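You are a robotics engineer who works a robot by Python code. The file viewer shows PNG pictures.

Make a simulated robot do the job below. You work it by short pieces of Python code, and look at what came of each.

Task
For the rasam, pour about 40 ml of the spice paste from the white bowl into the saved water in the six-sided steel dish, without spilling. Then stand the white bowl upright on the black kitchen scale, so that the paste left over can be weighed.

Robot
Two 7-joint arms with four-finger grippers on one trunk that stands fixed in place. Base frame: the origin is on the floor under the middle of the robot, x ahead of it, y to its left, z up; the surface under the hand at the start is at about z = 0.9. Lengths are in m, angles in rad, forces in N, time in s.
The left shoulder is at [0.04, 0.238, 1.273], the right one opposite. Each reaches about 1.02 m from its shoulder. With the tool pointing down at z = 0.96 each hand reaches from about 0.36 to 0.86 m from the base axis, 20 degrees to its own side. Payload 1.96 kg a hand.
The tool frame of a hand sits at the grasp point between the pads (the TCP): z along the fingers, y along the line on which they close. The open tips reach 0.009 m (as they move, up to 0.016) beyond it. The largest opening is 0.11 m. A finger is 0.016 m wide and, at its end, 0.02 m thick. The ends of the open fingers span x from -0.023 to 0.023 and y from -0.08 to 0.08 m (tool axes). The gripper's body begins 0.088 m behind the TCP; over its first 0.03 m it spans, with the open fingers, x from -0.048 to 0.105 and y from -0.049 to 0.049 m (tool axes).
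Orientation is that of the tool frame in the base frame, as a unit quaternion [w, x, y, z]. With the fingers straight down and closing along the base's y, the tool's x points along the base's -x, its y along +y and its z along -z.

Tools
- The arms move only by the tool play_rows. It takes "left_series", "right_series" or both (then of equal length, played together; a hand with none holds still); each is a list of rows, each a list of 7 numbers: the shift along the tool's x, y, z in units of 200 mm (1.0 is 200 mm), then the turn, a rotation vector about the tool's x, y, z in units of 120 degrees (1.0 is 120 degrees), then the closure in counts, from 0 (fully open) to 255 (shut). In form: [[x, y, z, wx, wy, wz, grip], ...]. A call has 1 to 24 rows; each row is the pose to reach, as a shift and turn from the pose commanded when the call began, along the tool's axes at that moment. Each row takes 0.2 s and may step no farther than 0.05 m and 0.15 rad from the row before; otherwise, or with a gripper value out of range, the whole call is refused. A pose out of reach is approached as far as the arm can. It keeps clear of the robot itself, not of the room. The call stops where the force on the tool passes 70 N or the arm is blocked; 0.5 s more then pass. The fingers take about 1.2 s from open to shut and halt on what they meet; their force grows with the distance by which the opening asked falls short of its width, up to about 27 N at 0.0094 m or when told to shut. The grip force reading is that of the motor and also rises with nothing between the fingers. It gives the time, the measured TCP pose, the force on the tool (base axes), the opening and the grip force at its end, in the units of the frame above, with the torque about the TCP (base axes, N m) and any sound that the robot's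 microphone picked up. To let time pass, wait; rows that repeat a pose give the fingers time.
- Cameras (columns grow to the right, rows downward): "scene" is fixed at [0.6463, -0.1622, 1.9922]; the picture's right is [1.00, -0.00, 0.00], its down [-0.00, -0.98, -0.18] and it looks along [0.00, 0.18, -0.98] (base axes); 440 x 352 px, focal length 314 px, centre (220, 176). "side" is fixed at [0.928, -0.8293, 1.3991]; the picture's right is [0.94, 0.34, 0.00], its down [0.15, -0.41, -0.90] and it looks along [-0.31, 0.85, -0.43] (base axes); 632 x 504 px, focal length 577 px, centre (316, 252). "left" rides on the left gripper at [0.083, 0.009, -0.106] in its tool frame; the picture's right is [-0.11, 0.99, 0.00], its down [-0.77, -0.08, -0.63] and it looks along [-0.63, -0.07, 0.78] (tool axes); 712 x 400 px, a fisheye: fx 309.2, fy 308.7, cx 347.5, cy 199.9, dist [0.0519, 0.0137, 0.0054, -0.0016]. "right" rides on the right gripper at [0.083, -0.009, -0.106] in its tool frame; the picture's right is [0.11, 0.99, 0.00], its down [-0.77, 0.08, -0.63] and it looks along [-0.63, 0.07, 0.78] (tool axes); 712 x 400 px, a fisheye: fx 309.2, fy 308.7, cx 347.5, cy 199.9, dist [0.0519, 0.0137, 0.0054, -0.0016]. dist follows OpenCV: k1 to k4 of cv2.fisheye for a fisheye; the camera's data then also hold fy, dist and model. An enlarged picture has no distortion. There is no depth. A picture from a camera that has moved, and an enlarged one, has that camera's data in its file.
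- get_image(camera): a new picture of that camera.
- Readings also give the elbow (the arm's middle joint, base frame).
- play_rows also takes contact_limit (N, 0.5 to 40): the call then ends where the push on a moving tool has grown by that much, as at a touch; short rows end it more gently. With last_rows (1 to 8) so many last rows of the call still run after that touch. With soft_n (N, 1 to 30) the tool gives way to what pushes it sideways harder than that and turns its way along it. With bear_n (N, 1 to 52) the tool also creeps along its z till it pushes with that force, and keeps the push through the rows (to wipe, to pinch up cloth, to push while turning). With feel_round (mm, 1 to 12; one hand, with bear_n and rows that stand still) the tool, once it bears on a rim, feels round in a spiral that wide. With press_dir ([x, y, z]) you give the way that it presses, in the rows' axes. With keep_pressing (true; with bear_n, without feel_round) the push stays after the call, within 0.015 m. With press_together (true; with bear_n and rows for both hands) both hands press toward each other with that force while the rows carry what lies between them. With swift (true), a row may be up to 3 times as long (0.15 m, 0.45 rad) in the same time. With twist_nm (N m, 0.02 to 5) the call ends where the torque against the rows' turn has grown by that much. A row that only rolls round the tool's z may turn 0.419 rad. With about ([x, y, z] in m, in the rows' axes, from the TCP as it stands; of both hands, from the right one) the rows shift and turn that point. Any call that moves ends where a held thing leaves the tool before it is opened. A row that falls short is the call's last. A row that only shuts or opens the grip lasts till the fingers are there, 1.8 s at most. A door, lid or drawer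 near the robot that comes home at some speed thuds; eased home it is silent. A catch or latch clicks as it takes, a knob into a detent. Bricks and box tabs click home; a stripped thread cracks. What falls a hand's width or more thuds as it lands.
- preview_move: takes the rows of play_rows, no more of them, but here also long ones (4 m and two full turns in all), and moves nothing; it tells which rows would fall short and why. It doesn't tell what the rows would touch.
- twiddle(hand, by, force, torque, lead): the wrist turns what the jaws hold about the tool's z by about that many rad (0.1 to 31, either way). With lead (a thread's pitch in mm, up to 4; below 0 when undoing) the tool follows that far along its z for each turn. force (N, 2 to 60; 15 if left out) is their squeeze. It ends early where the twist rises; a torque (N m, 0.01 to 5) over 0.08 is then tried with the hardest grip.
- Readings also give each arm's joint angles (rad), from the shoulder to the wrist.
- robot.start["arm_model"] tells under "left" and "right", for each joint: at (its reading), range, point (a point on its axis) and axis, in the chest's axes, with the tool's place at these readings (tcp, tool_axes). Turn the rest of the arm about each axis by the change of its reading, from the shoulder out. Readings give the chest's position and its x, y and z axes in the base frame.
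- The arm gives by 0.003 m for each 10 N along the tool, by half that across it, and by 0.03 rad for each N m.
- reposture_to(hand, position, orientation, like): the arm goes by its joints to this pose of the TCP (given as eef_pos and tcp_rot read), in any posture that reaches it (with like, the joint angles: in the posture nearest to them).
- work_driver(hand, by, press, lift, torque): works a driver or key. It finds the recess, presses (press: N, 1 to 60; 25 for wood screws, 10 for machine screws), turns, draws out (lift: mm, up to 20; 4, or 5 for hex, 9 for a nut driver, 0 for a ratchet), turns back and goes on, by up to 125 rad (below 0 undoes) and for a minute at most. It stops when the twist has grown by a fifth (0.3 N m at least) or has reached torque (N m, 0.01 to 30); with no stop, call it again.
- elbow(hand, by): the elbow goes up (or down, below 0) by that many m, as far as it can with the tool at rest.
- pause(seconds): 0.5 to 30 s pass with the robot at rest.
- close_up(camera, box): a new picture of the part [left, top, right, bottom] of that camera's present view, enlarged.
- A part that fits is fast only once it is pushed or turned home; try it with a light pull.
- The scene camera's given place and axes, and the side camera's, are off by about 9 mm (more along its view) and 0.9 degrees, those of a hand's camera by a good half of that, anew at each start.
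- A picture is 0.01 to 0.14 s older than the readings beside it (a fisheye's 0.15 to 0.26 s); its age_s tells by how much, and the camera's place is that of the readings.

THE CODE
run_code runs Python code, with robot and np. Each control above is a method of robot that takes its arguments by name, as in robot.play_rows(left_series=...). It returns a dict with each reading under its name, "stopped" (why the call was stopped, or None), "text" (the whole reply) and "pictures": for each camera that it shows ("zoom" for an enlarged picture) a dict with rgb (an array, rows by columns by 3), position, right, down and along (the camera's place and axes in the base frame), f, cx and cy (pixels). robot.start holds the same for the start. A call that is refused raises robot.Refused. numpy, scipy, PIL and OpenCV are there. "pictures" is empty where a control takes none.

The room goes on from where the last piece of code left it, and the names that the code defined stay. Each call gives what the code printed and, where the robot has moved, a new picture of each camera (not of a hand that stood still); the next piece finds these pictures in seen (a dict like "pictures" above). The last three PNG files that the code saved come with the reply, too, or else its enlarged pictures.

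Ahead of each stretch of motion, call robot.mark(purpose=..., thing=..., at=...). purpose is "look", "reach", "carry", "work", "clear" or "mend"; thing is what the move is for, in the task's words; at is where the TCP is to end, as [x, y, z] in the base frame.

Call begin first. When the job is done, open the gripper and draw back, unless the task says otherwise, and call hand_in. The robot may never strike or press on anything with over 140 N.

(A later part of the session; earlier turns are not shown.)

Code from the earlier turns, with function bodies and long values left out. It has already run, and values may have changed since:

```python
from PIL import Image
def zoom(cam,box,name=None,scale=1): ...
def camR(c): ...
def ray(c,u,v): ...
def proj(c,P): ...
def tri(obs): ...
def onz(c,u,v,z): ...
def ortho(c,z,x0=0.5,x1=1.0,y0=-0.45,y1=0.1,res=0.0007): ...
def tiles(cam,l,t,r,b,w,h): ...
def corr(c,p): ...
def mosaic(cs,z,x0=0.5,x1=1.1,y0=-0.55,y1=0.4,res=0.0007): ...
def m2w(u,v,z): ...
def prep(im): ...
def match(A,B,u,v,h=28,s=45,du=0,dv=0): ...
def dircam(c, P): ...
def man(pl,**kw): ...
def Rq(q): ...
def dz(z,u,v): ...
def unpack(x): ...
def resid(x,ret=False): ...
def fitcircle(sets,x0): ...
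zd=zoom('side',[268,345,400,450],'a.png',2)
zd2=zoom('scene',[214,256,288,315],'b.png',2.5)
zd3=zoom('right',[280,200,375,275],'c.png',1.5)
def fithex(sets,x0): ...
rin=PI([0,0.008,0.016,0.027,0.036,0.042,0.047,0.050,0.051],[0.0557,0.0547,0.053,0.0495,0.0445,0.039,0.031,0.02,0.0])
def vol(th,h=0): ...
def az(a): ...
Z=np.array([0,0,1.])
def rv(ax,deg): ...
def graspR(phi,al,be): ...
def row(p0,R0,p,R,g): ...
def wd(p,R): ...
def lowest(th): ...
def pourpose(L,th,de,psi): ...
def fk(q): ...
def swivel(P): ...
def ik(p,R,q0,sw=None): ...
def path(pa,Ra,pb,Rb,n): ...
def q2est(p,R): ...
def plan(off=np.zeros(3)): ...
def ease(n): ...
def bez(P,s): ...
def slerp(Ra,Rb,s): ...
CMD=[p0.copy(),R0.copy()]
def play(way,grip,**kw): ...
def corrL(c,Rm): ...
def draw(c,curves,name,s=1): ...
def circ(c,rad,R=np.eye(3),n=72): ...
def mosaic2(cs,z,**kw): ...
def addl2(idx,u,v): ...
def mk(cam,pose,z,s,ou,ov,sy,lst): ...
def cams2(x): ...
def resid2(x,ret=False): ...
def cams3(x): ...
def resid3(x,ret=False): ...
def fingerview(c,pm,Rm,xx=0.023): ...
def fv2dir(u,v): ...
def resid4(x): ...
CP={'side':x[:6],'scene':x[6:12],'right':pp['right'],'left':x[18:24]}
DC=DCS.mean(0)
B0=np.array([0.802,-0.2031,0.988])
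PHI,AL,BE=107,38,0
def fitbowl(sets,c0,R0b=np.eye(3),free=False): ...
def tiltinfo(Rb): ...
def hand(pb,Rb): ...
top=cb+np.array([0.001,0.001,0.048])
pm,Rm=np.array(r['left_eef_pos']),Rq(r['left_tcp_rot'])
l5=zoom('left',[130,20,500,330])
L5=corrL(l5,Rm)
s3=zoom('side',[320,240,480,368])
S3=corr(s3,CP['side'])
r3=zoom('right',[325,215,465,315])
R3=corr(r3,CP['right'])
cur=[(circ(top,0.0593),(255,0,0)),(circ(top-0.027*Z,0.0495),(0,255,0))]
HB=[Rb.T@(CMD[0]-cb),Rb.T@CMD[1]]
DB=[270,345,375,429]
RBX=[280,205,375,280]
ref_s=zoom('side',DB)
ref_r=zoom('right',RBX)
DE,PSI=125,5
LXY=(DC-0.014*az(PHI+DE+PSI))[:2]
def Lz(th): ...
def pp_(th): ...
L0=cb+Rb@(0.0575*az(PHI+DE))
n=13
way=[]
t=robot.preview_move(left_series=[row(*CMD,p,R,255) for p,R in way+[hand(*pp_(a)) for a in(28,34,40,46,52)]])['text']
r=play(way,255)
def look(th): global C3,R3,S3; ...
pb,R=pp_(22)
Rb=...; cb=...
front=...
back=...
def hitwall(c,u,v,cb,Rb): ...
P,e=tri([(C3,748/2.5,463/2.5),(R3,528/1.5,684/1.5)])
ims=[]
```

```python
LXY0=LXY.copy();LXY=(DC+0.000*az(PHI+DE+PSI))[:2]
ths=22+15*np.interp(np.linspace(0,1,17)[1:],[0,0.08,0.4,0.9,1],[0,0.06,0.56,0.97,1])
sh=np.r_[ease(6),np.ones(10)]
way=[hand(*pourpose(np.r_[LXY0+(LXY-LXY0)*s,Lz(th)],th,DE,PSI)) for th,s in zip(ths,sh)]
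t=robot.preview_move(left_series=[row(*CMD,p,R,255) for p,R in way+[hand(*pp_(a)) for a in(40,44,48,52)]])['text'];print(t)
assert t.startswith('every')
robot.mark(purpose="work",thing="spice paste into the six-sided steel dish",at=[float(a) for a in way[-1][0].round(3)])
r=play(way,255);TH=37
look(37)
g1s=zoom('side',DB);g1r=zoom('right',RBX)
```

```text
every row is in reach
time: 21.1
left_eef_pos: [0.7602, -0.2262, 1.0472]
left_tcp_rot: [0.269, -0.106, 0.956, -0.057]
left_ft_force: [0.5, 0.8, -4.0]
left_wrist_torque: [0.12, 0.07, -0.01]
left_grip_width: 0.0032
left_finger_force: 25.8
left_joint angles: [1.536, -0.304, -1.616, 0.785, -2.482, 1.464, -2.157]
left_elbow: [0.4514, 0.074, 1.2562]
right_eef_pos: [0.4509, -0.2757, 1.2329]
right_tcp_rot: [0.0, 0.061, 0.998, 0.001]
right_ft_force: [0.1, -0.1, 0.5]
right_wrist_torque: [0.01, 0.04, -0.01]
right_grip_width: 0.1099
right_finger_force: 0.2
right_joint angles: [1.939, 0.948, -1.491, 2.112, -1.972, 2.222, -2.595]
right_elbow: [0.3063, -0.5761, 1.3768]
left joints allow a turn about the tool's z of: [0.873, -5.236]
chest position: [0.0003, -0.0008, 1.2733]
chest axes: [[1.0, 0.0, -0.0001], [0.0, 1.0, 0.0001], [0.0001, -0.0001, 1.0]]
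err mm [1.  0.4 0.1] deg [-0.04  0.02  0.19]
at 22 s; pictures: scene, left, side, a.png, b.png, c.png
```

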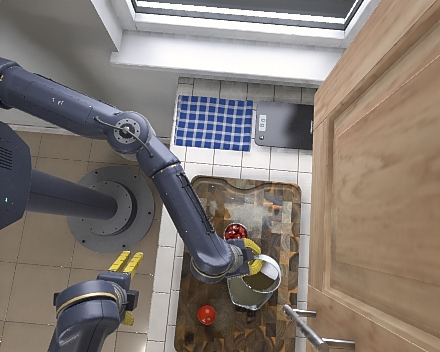

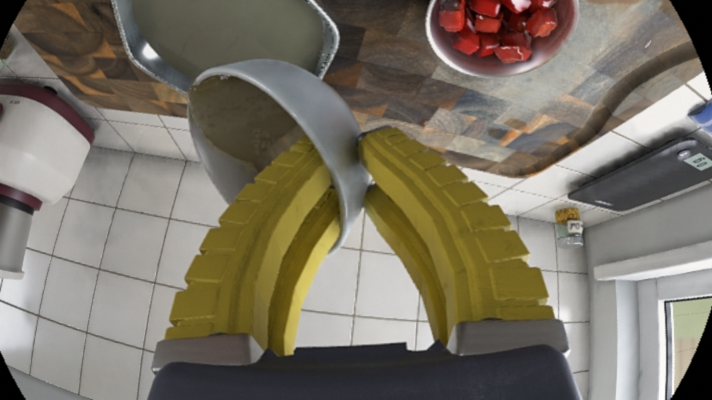

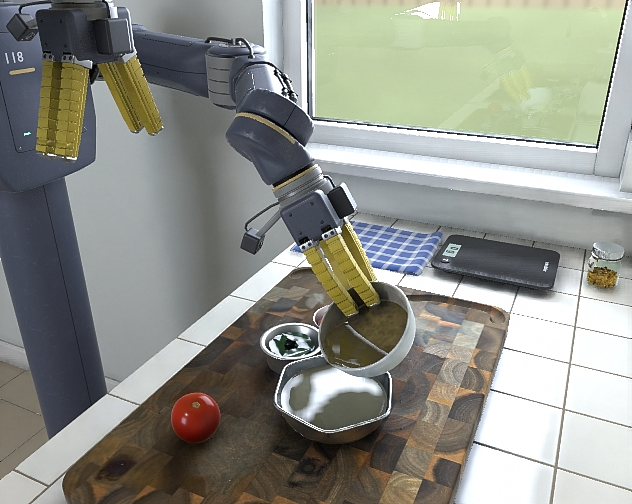

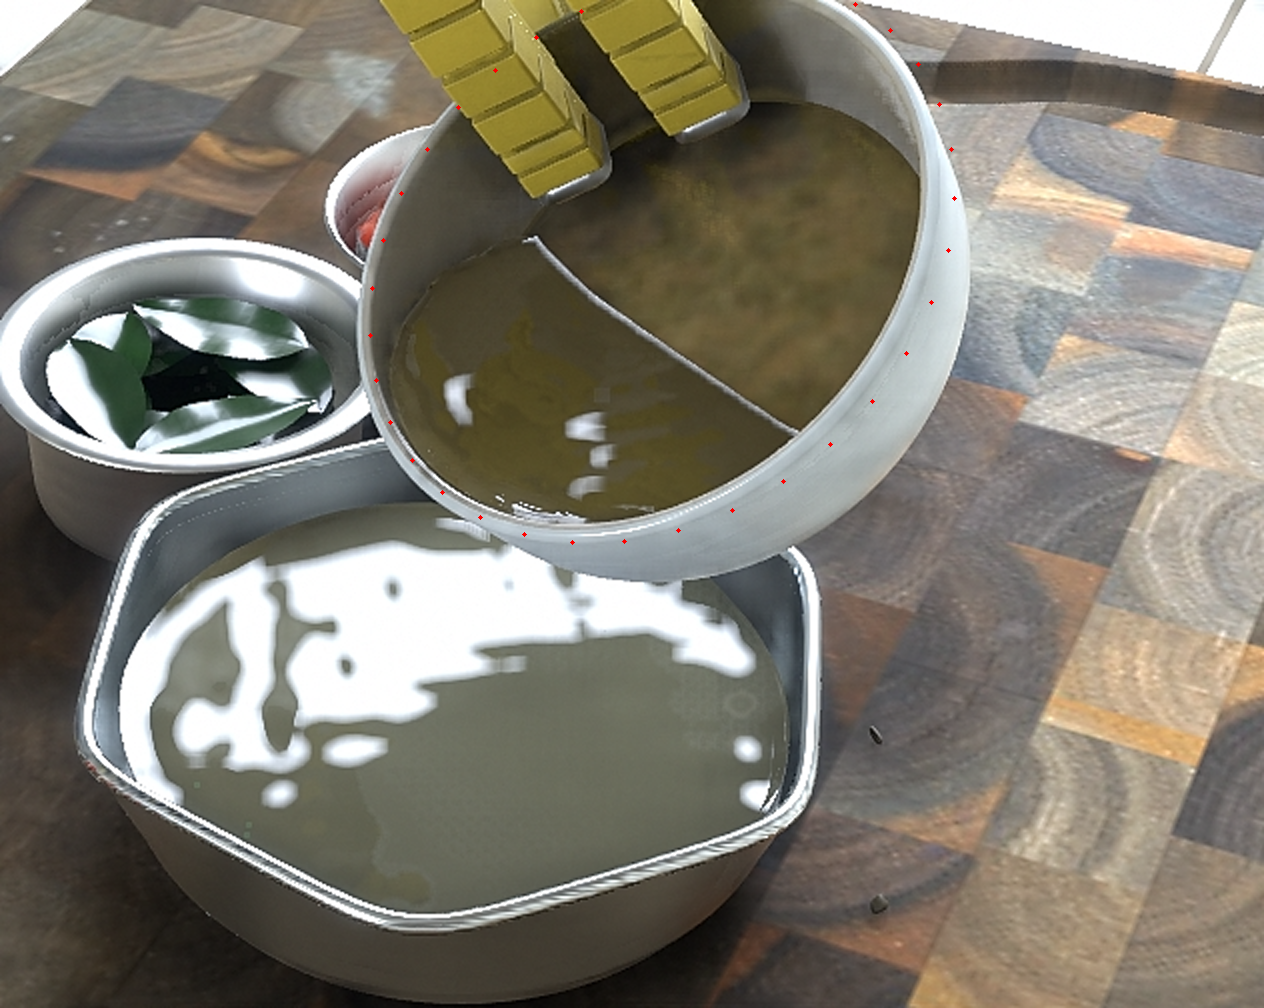

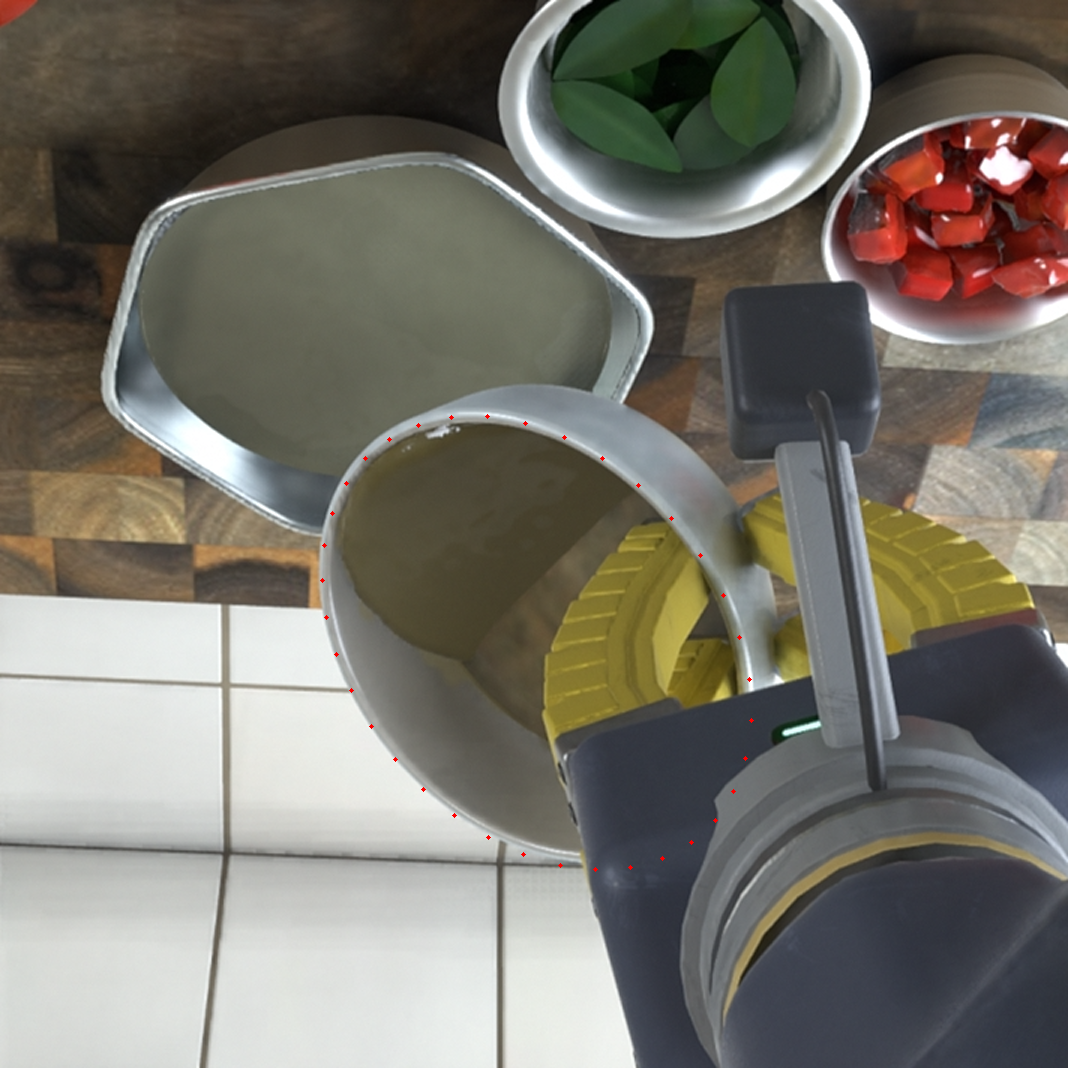

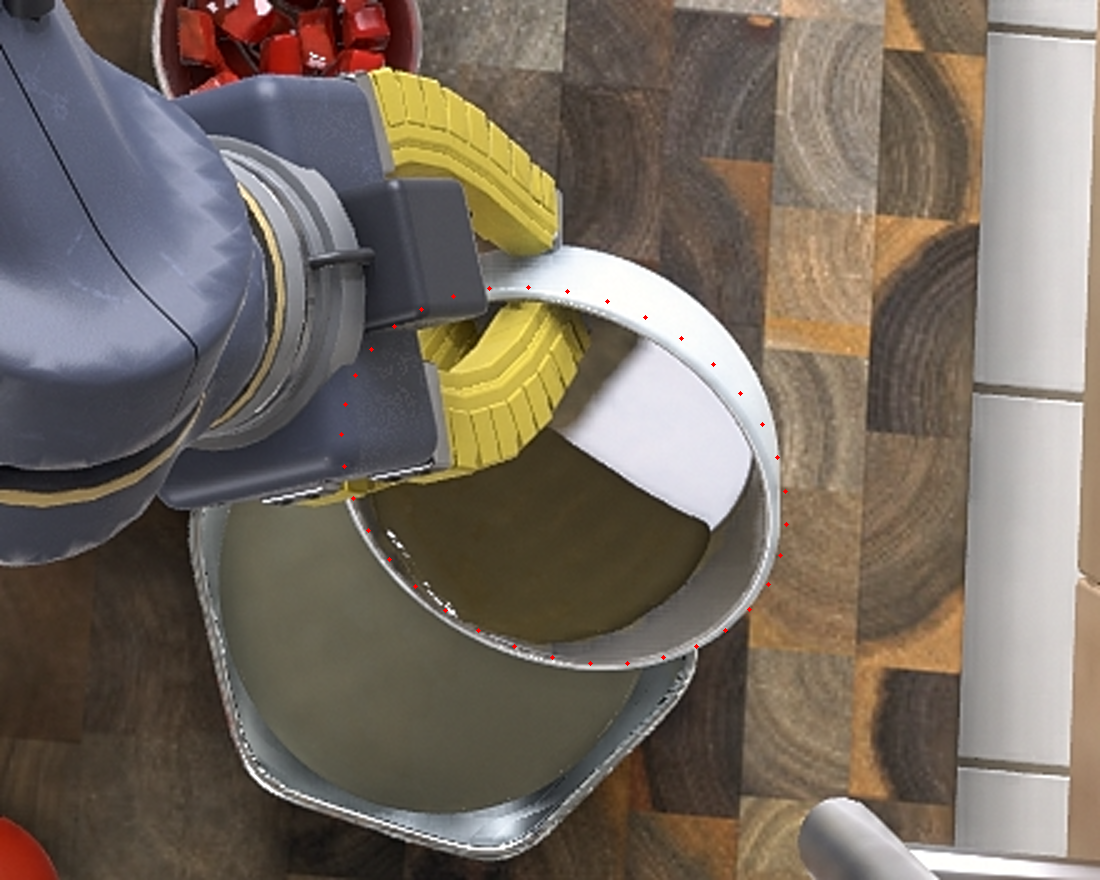

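```python
pb,R=pp_(37)
cb,Rb,e=fitbowl([(S3,2,0.0593,[(358,325),(370,245),(405,168),(455,95),(890,38),(922,95)]),(S3,2,0.0557,[(388,400),(430,468),(490,509),(570,524),(660,512),(750,470),(830,397),(890,295),(920,185)]),
(R3,1.5,0.0593,[(320,570),(338,660),(385,745),(460,818),(540,856)]),(R3,1.5,0.0557,[(365,468),(420,432),(480,423),(560,440),(640,485)]),
(C3,2.5,0.0593,[(348,505),(395,575),(480,637),(610,671),(720,638),(765,585),(781,520)])],pb,R,free=True)
print(pb.round(4),cb.round(4),tiltinfo(Rb),e)
print('lip',(cb+Rb@(0.0557*az(PHI+DE))).round(4))
for nm,S in(('front',[(S3,2,[(535,238),(480,253),(430,288),(400,335)]),(R3,1.5,[(465,660),(420,648),(380,618),(350,575)]),(C3,2.5,[(710,530),(690,580),(640,620),(570,640)])]),('film',[(S3,2,[(545,205),(640,135),(760,101),(830,108),(880,133),(917,175)]),(R3,1.5,[(468,668),(500,706),(543,737)]),(C3,2.5,[(735,502),(750,465)])])):
    for c,s,pl in S:
        print(nm,[(round(float(P[2]),4),round(float(-Q[2]),4),round(float(np.hypot(*Q[:2])),4)) for P,Q in [hitwall(c,u/s,v/s,cb,Rb) for u,v in pl] if P is not None])
print(tri([(C3,710/2.5,530/2.5),(R3,465/1.5,660/1.5)]))
Image.fromarray(np.vstack([ref_s['rgb'][:330],g1s['rgb'][:330]])).resize((1264,1320),Image.LANCZOS).save('a.png')
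Image.fromarray(np.hstack([ref_r['rgb'],g1r['rgb']])).save('b.png')
l6=zoom('left',[100,0,350,200],'c.png',1.5)
Zd,Zd2,Zd3=corr(zd,CP['side']),corr(zd2,CP['scene']),corr(zd3,CP['right'])
print('light',fithex([(Zd,2,[(145,480),(200,355),(270,298),(400,249),(530,215),(640,203),(760,217),(900,268),(1030,336),(1110,415),(1140,530)]),
(Zd3,1.5,[(140,490),(170,570),(280,660),(400,728),(520,746),(650,730),(790,685),(870,600),(920,490)]),(Zd2,2.5,[(234,400),(500,117),(828,470)])],[0.7565,-0.315,0.957,0.06,0])[0])
print('now',fithex([(S3,2,[(120,700),(150,618),(210,563),(300,521),(400,503),(740,600),(780,680),(788,740)]),(R3,1.5,[(142,300),(170,385),(230,437),(320,471),(595,380),(612,320)]),(C3,2.5,[(221,570),(250,690),(330,778),(440,812),(560,777),(635,680)])],[0.7565,-0.315,0.957,0.06,0]))
```

```text
[ 0.7805 -0.2783  1.0393] [ 0.778  -0.2789  1.0392] (np.float64(37.3), 235) [ 0.2  0.4  0.2  0.9  0.8  0.3  0.   0.2  0.4  0.2  0.3  0.2 -0.4 -1.
  0.2 -0.3 -0.6 -0.6 -0.3 -0.3  0.4 -0.2 -0.3  0.1  1.6 -0.1 -0.2 -0.2
  1.   1.2  1.   1.1]
lip [ 0.7544 -0.3164  1.0054]
front [(1.0113, 0.0305, 0.0478), (1.0119, 0.0222, 0.0512), (1.011, 0.0141, 0.0535), (1.0091, 0.0079, 0.0547)]
front [(1.0114, 0.0306, 0.0478), (1.0121, 0.0221, 0.0512), (1.0106, 0.0144, 0.0533), (1.0087, 0.0072, 0.0548)]
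front [(1.0114, 0.0298, 0.0482), (1.0141, 0.0192, 0.0521), (1.0115, 0.0113, 0.054), (1.0083, 0.0048, 0.0551)]
film [(1.017, 0.0282, 0.0489), (1.0297, 0.0295, 0.0483), (1.041, 0.0296, 0.0483), (1.045, 0.0291, 0.0486), (1.0457, 0.0288, 0.0487), (1.0435, 0.0293, 0.0485)]
film [(1.0131, 0.0301, 0.0481), (1.0214, 0.0295, 0.0483), (1.0294, 0.0294, 0.0484)]
film [(1.0188, 0.0299, 0.0481), (1.0264, 0.0301, 0.048)]
(array([ 0.8242, -0.2949,  1.0121]), array([0.0006, 0.0006]))
light [ 0.7558 -0.3162  0.9524  0.0627  0.0013]
now (array([ 7.552e-01, -3.158e-01,  9.561e-01,  6.230e-02,  1.000e-04]), array([ 0.6,  0.9,  0.6,  0.5, -0.4,  1.4, -0.2,  0.4,  0. , -0.6, -0.7,
       -1.1, -0.6, -0.6, -1. , -1.1, -0.3,  0.7,  1.4,  0.2]))
at 22 s; pictures: a.png, b.png, c.png
```

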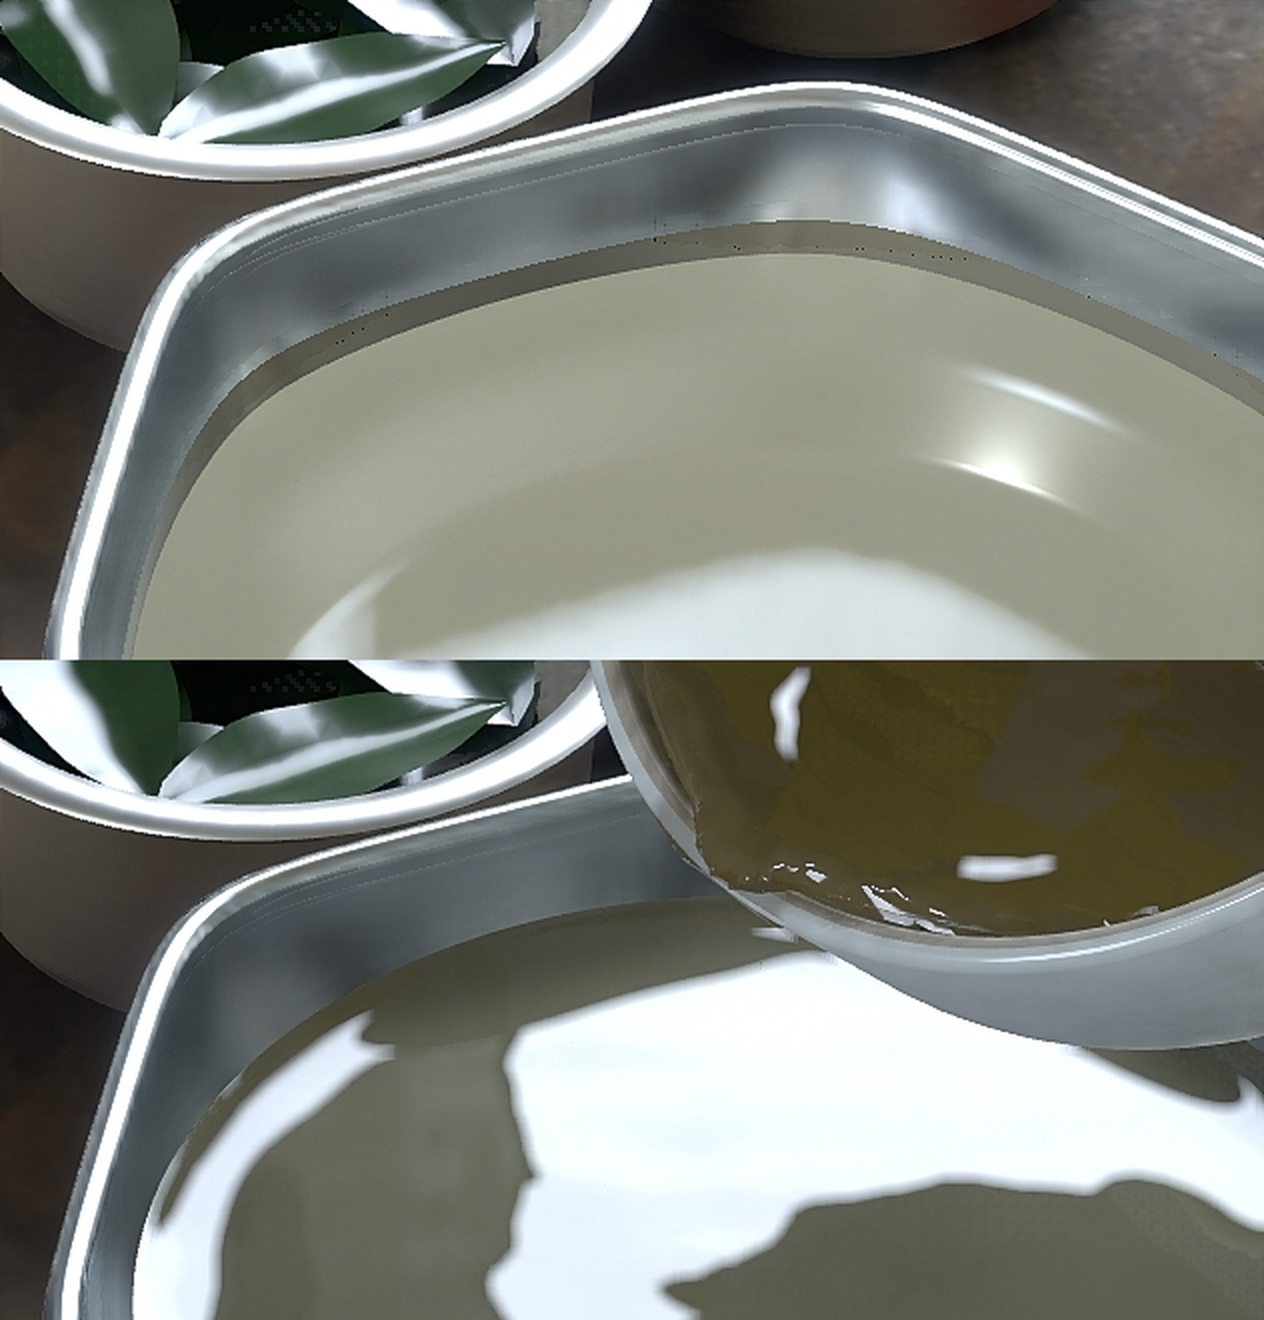

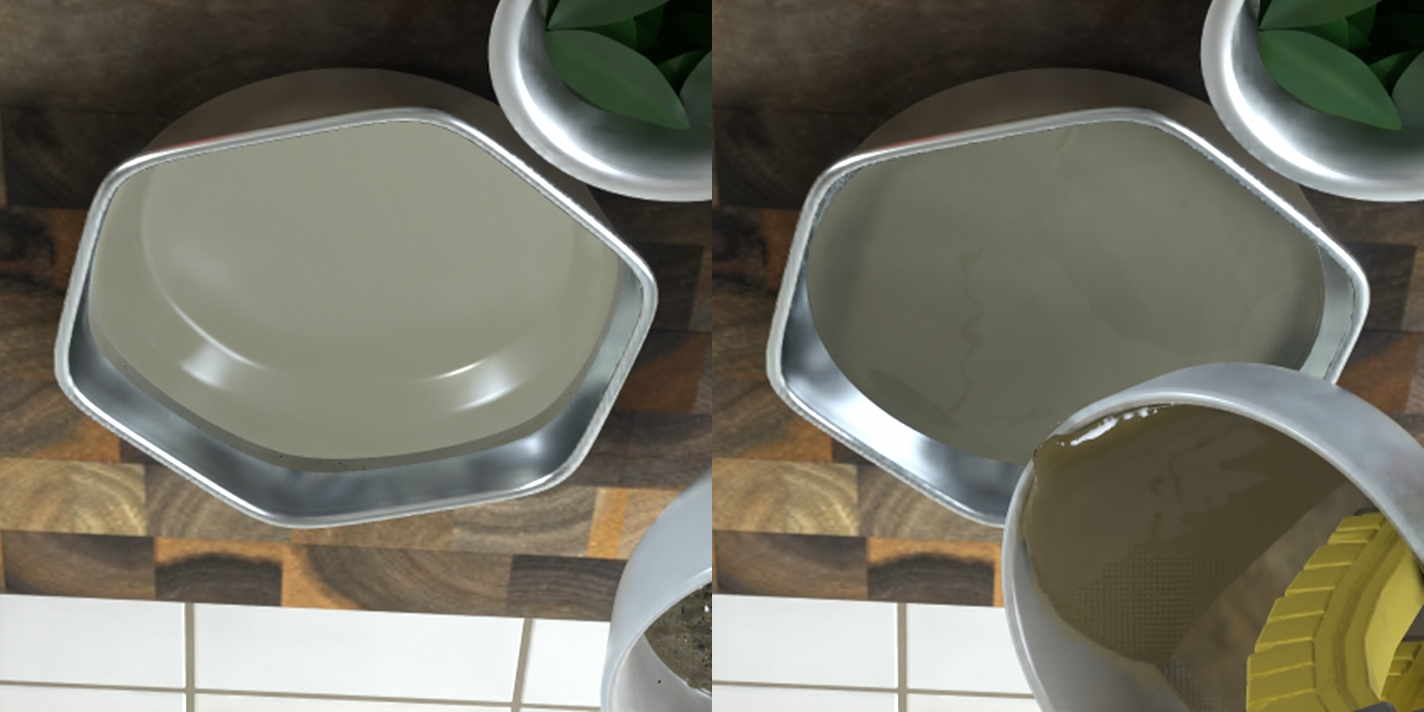

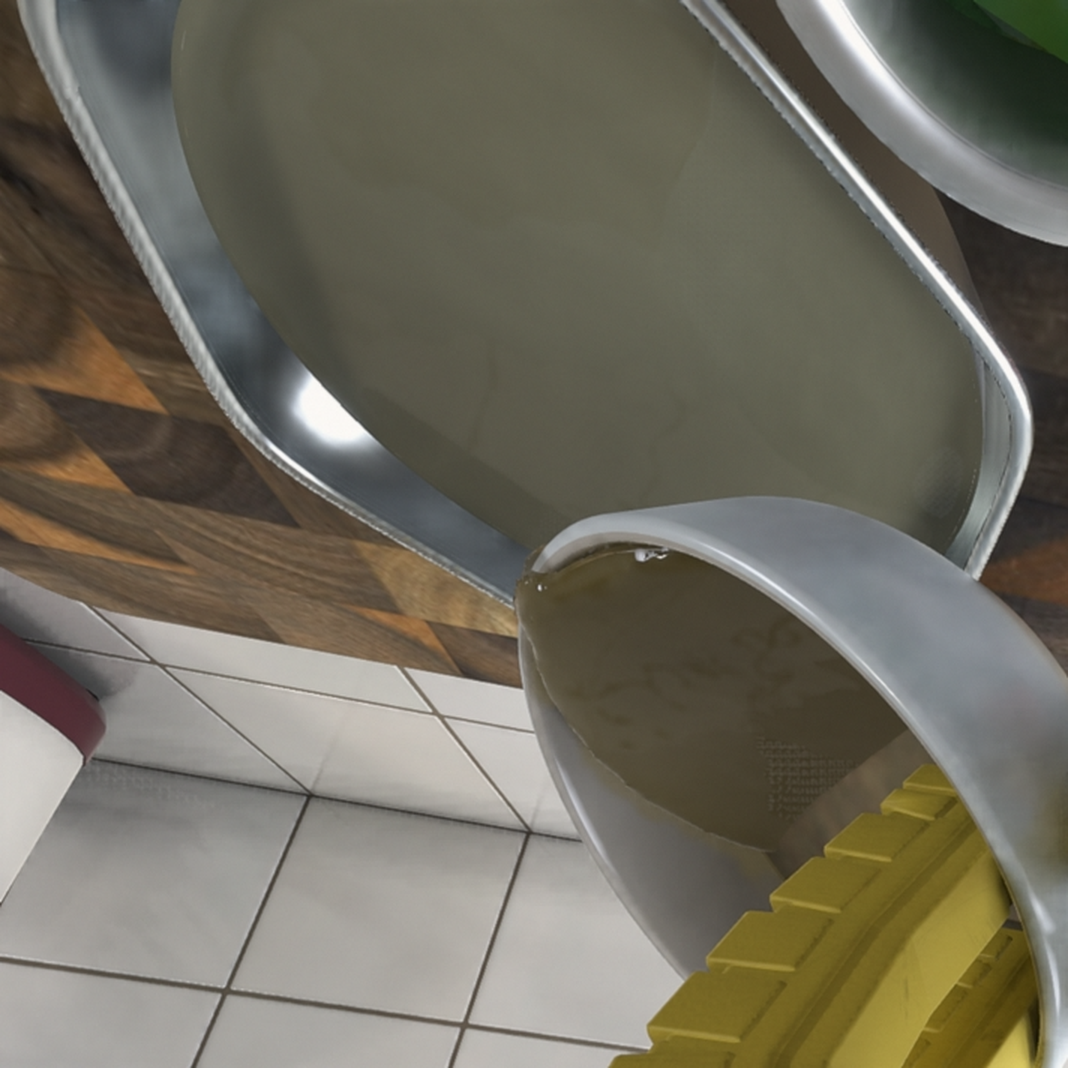

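```python
BB=[312,275,422,363]
hist=[]
def snap():
    d=dict(th=TH,dish=zoom('side',DB),bowl=zoom('side',BB),r=zoom('right',RBX));hist.append(d);return d
snap()
r=robot.pause(seconds=2.0);print(r['time'],r.get('left_mean force'),r['left_ft_force'],r['left_wrist_torque'],r['text'][-300:])
snap()
def cmp(a,b):
    Image.fromarray(np.vstack([a['dish']['rgb'][:420],b['dish']['rgb'][:420]])).resize((1264,1680),Image.LANCZOS).save('a.png')
    Image.fromarray(np.hstack([a['bowl']['rgb'],b['bowl']['rgb']])).resize((1896,756),Image.LANCZOS).save('b.png')
    Image.fromarray(np.hstack([a['r']['rgb'],b['r']['rgb']])).save('c.png')
cmp(hist[-2],hist[-1])
```

```text
24.1 [0.02, -0.07, -3.1] [0.1, -0.5, -2.5] [0.15, 0.06, 0.01] _torque: [0.0, 0.01, 0.01]
right_grip_width: 0.1099
right_finger_force: 0.2
right_joint angles: [1.939, 0.948, -1.491, 2.112, -1.972, 2.222, -2.595]
right_elbow: [0.3063, -0.5761, 1.3768]
chest position: [0.0003, -0.0007, 1.2733]
chest axes: [[1.0, 0.0, -0.0001], [0.0, 1.0, 0.0], [0.0001, 0.0, 1.0]]
at 24 s; pictures: scene, side, a.png, b.png, c.png
```

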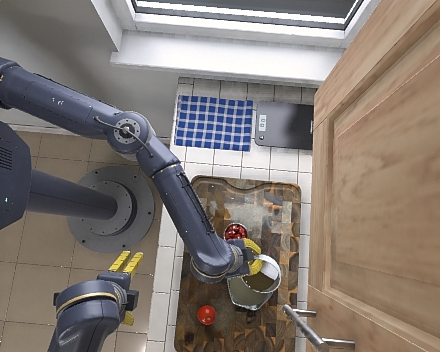

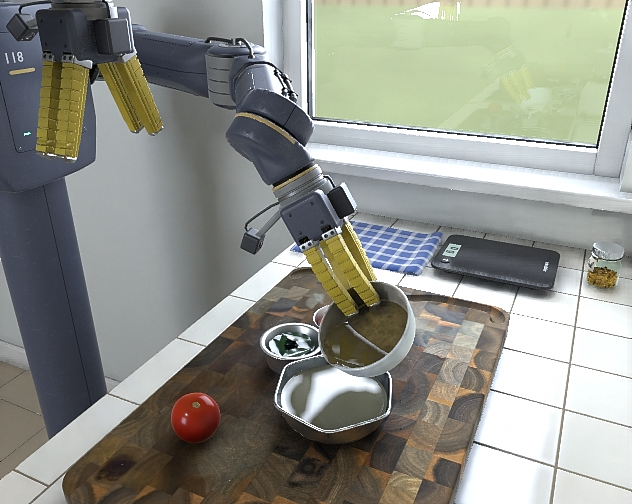

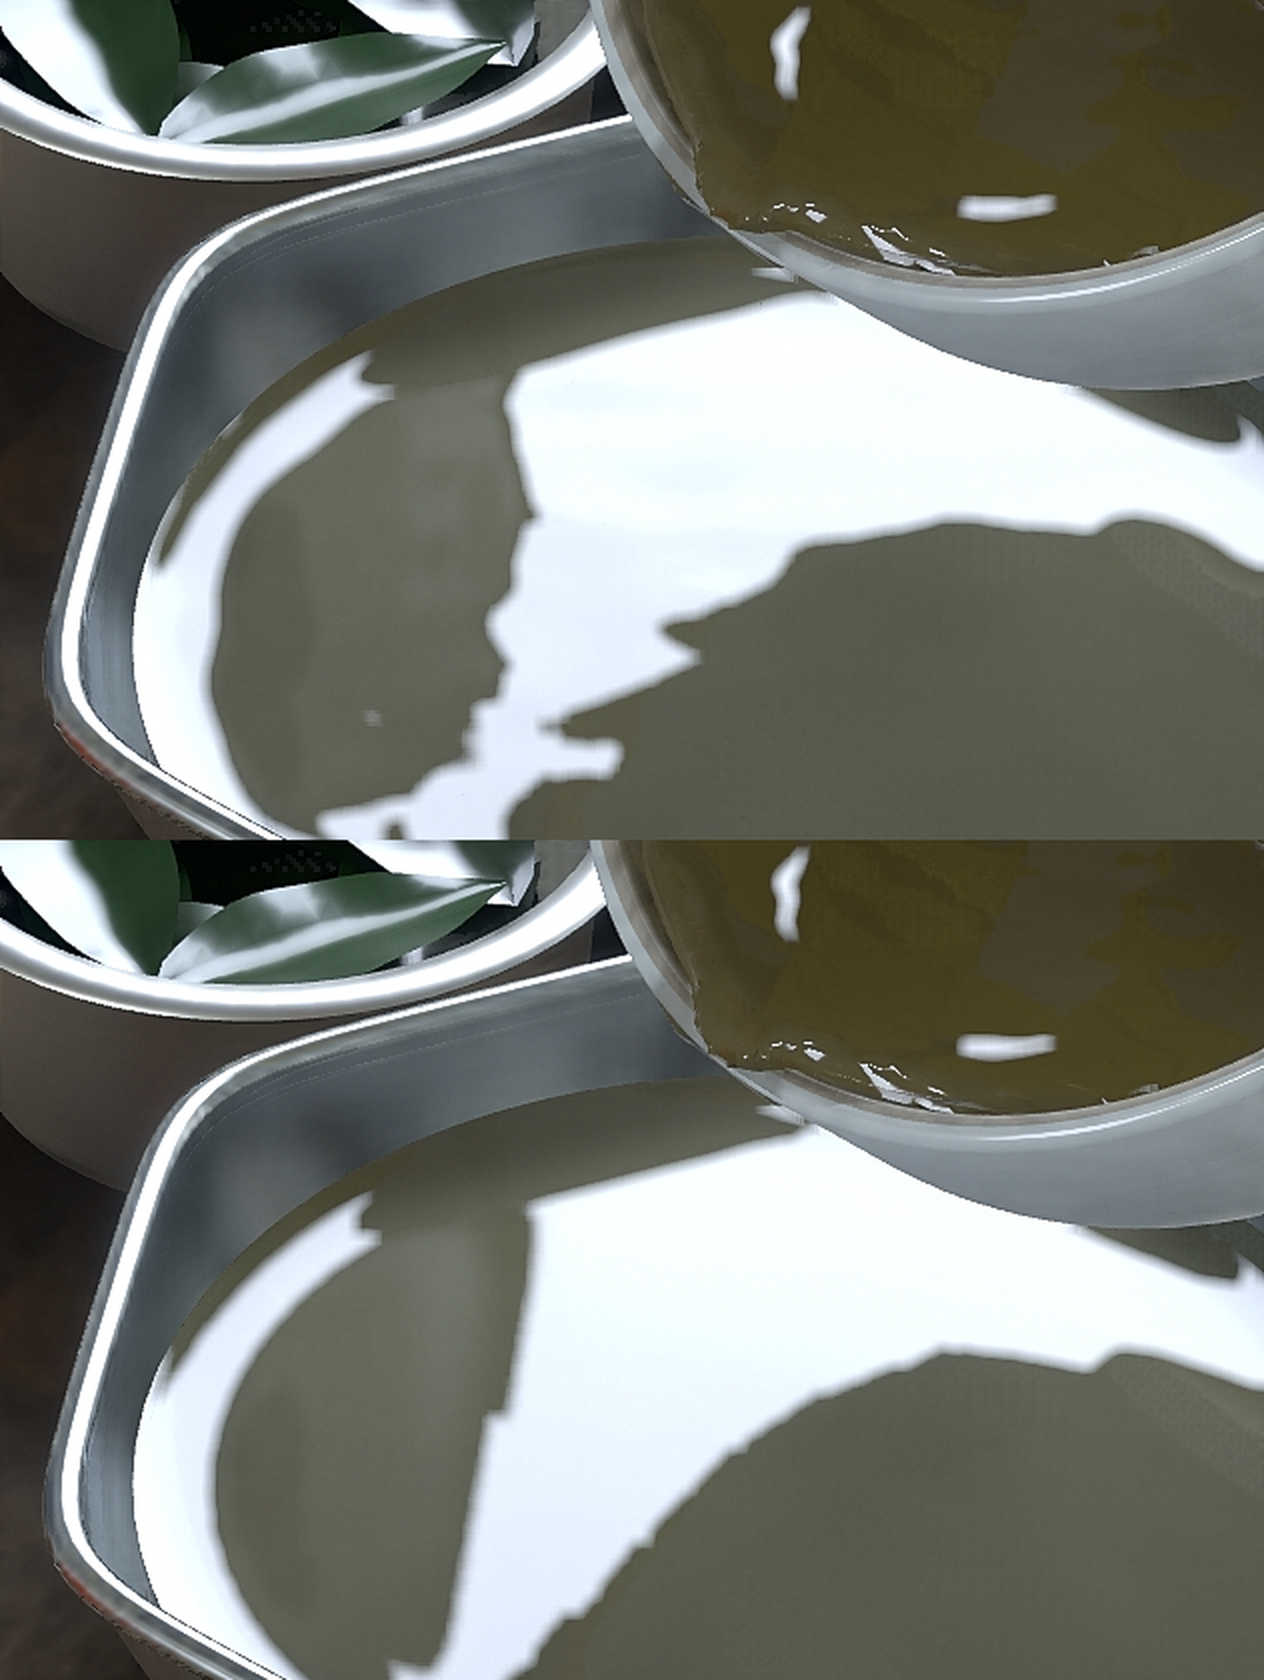

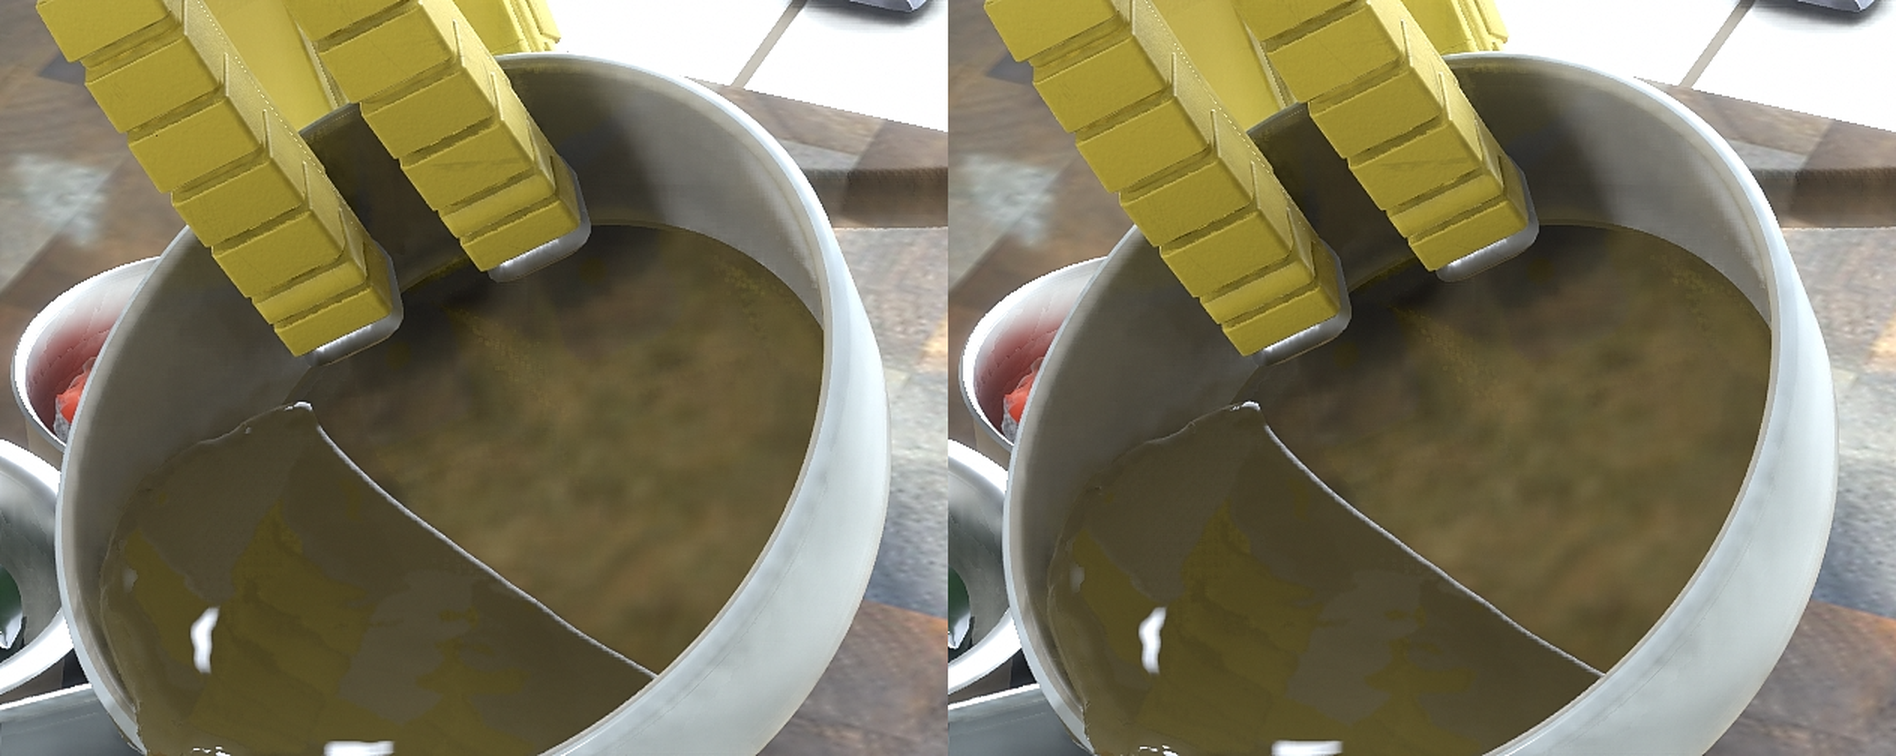

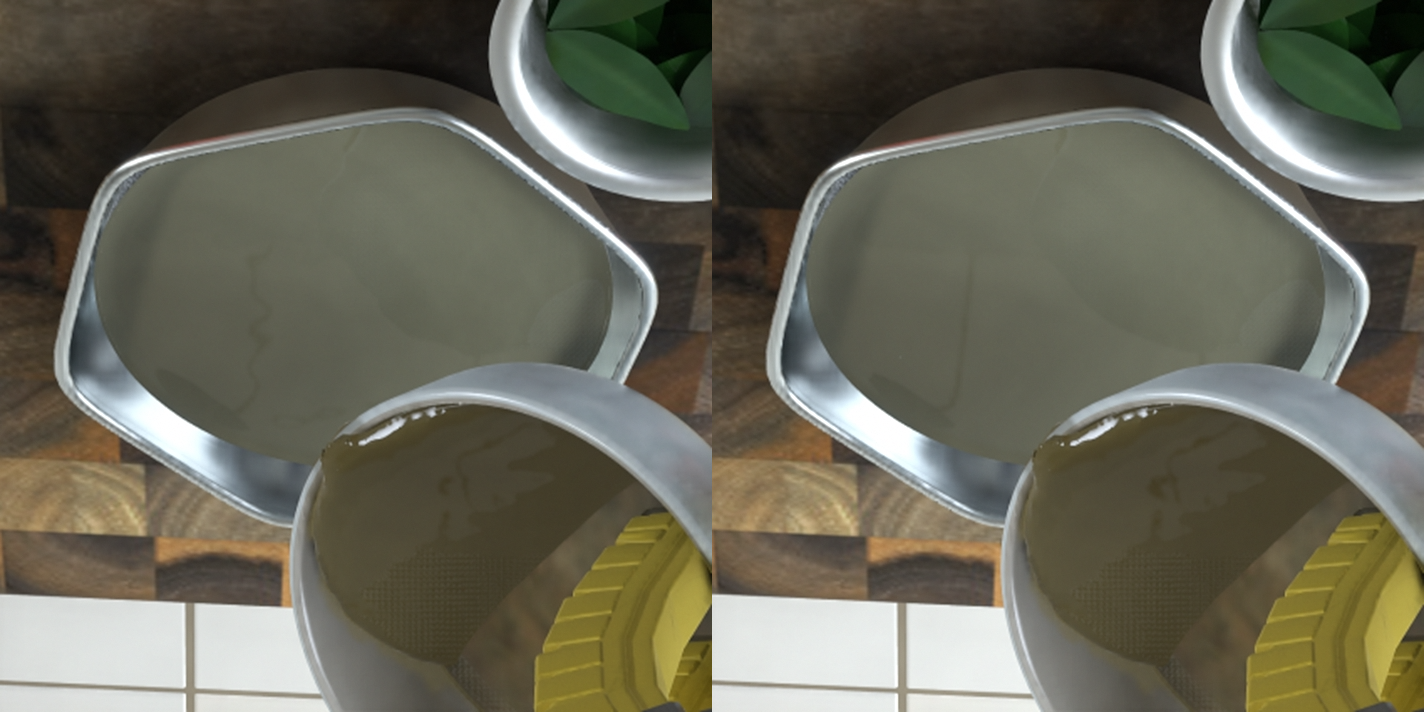

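```python
def tilt(th,n):
    global TH
    way=[hand(*pp_(a)) for a in np.linspace(TH,th,n+1)[1:]]
    robot.mark(purpose="work",thing="spice paste into the six-sided steel dish",at=[float(a) for a in way[-1][0].round(3)])
    r=play(way,255);TH=th;return r
r=tilt(41,6)
mid=zoom('side',[262,285,462,445])
r=robot.pause(seconds=2.0);print(r['time'],r.get('left_mean force'))
snap();cmp(hist[1],hist[-1])
Image.fromarray(mid['rgb']).resize((1264,1008),Image.LANCZOS).save('c.png')
```

```text
time: 25.7
left_eef_pos: [0.7579, -0.2302, 1.0491]
left_tcp_rot: [0.29, -0.096, 0.952, -0.03]
left_ft_force: [0.5, 0.4, -2.3]
left_wrist_torque: [0.15, 0.08, 0.02]
left_grip_width: 0.0032
left_finger_force: 25.4
left_joint angles: [1.566, -0.335, -1.696, 0.775, -2.464, 1.47, -2.14]
left_elbow: [0.4453, 0.0604, 1.2671]
right_eef_pos: [0.4508, -0.2757, 1.2329]
right_tcp_rot: [0.0, 0.061, 0.998, 0.001]
right_ft_force: [-0.5, 0.1, 0.0]
right_wrist_torque: [0.02, 0.0, 0.04]
right_grip_width: 0.1099
right_finger_force: 0.0
right_joint angles: [1.939, 0.948, -1.491, 2.112, -1.972, 2.222, -2.595]
right_elbow: [0.3063, -0.5761, 1.3768]
left joints allow a turn about the tool's z of: [0.873, -5.236]
chest position: [0.0002, -0.0007, 1.2733]
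chest axes: [[1.0, 0.0, 0.0], [0.0, 1.0, 0.0], [0.0, 0.0, 1.0]]
err mm [ 0.4 -1.   0.1] deg [0.09 0.03 0.11]
27.7 [0.02, -0.05, -3.19]
at 28 s; pictures: scene, left, side, a.png, b.png, c.png
```

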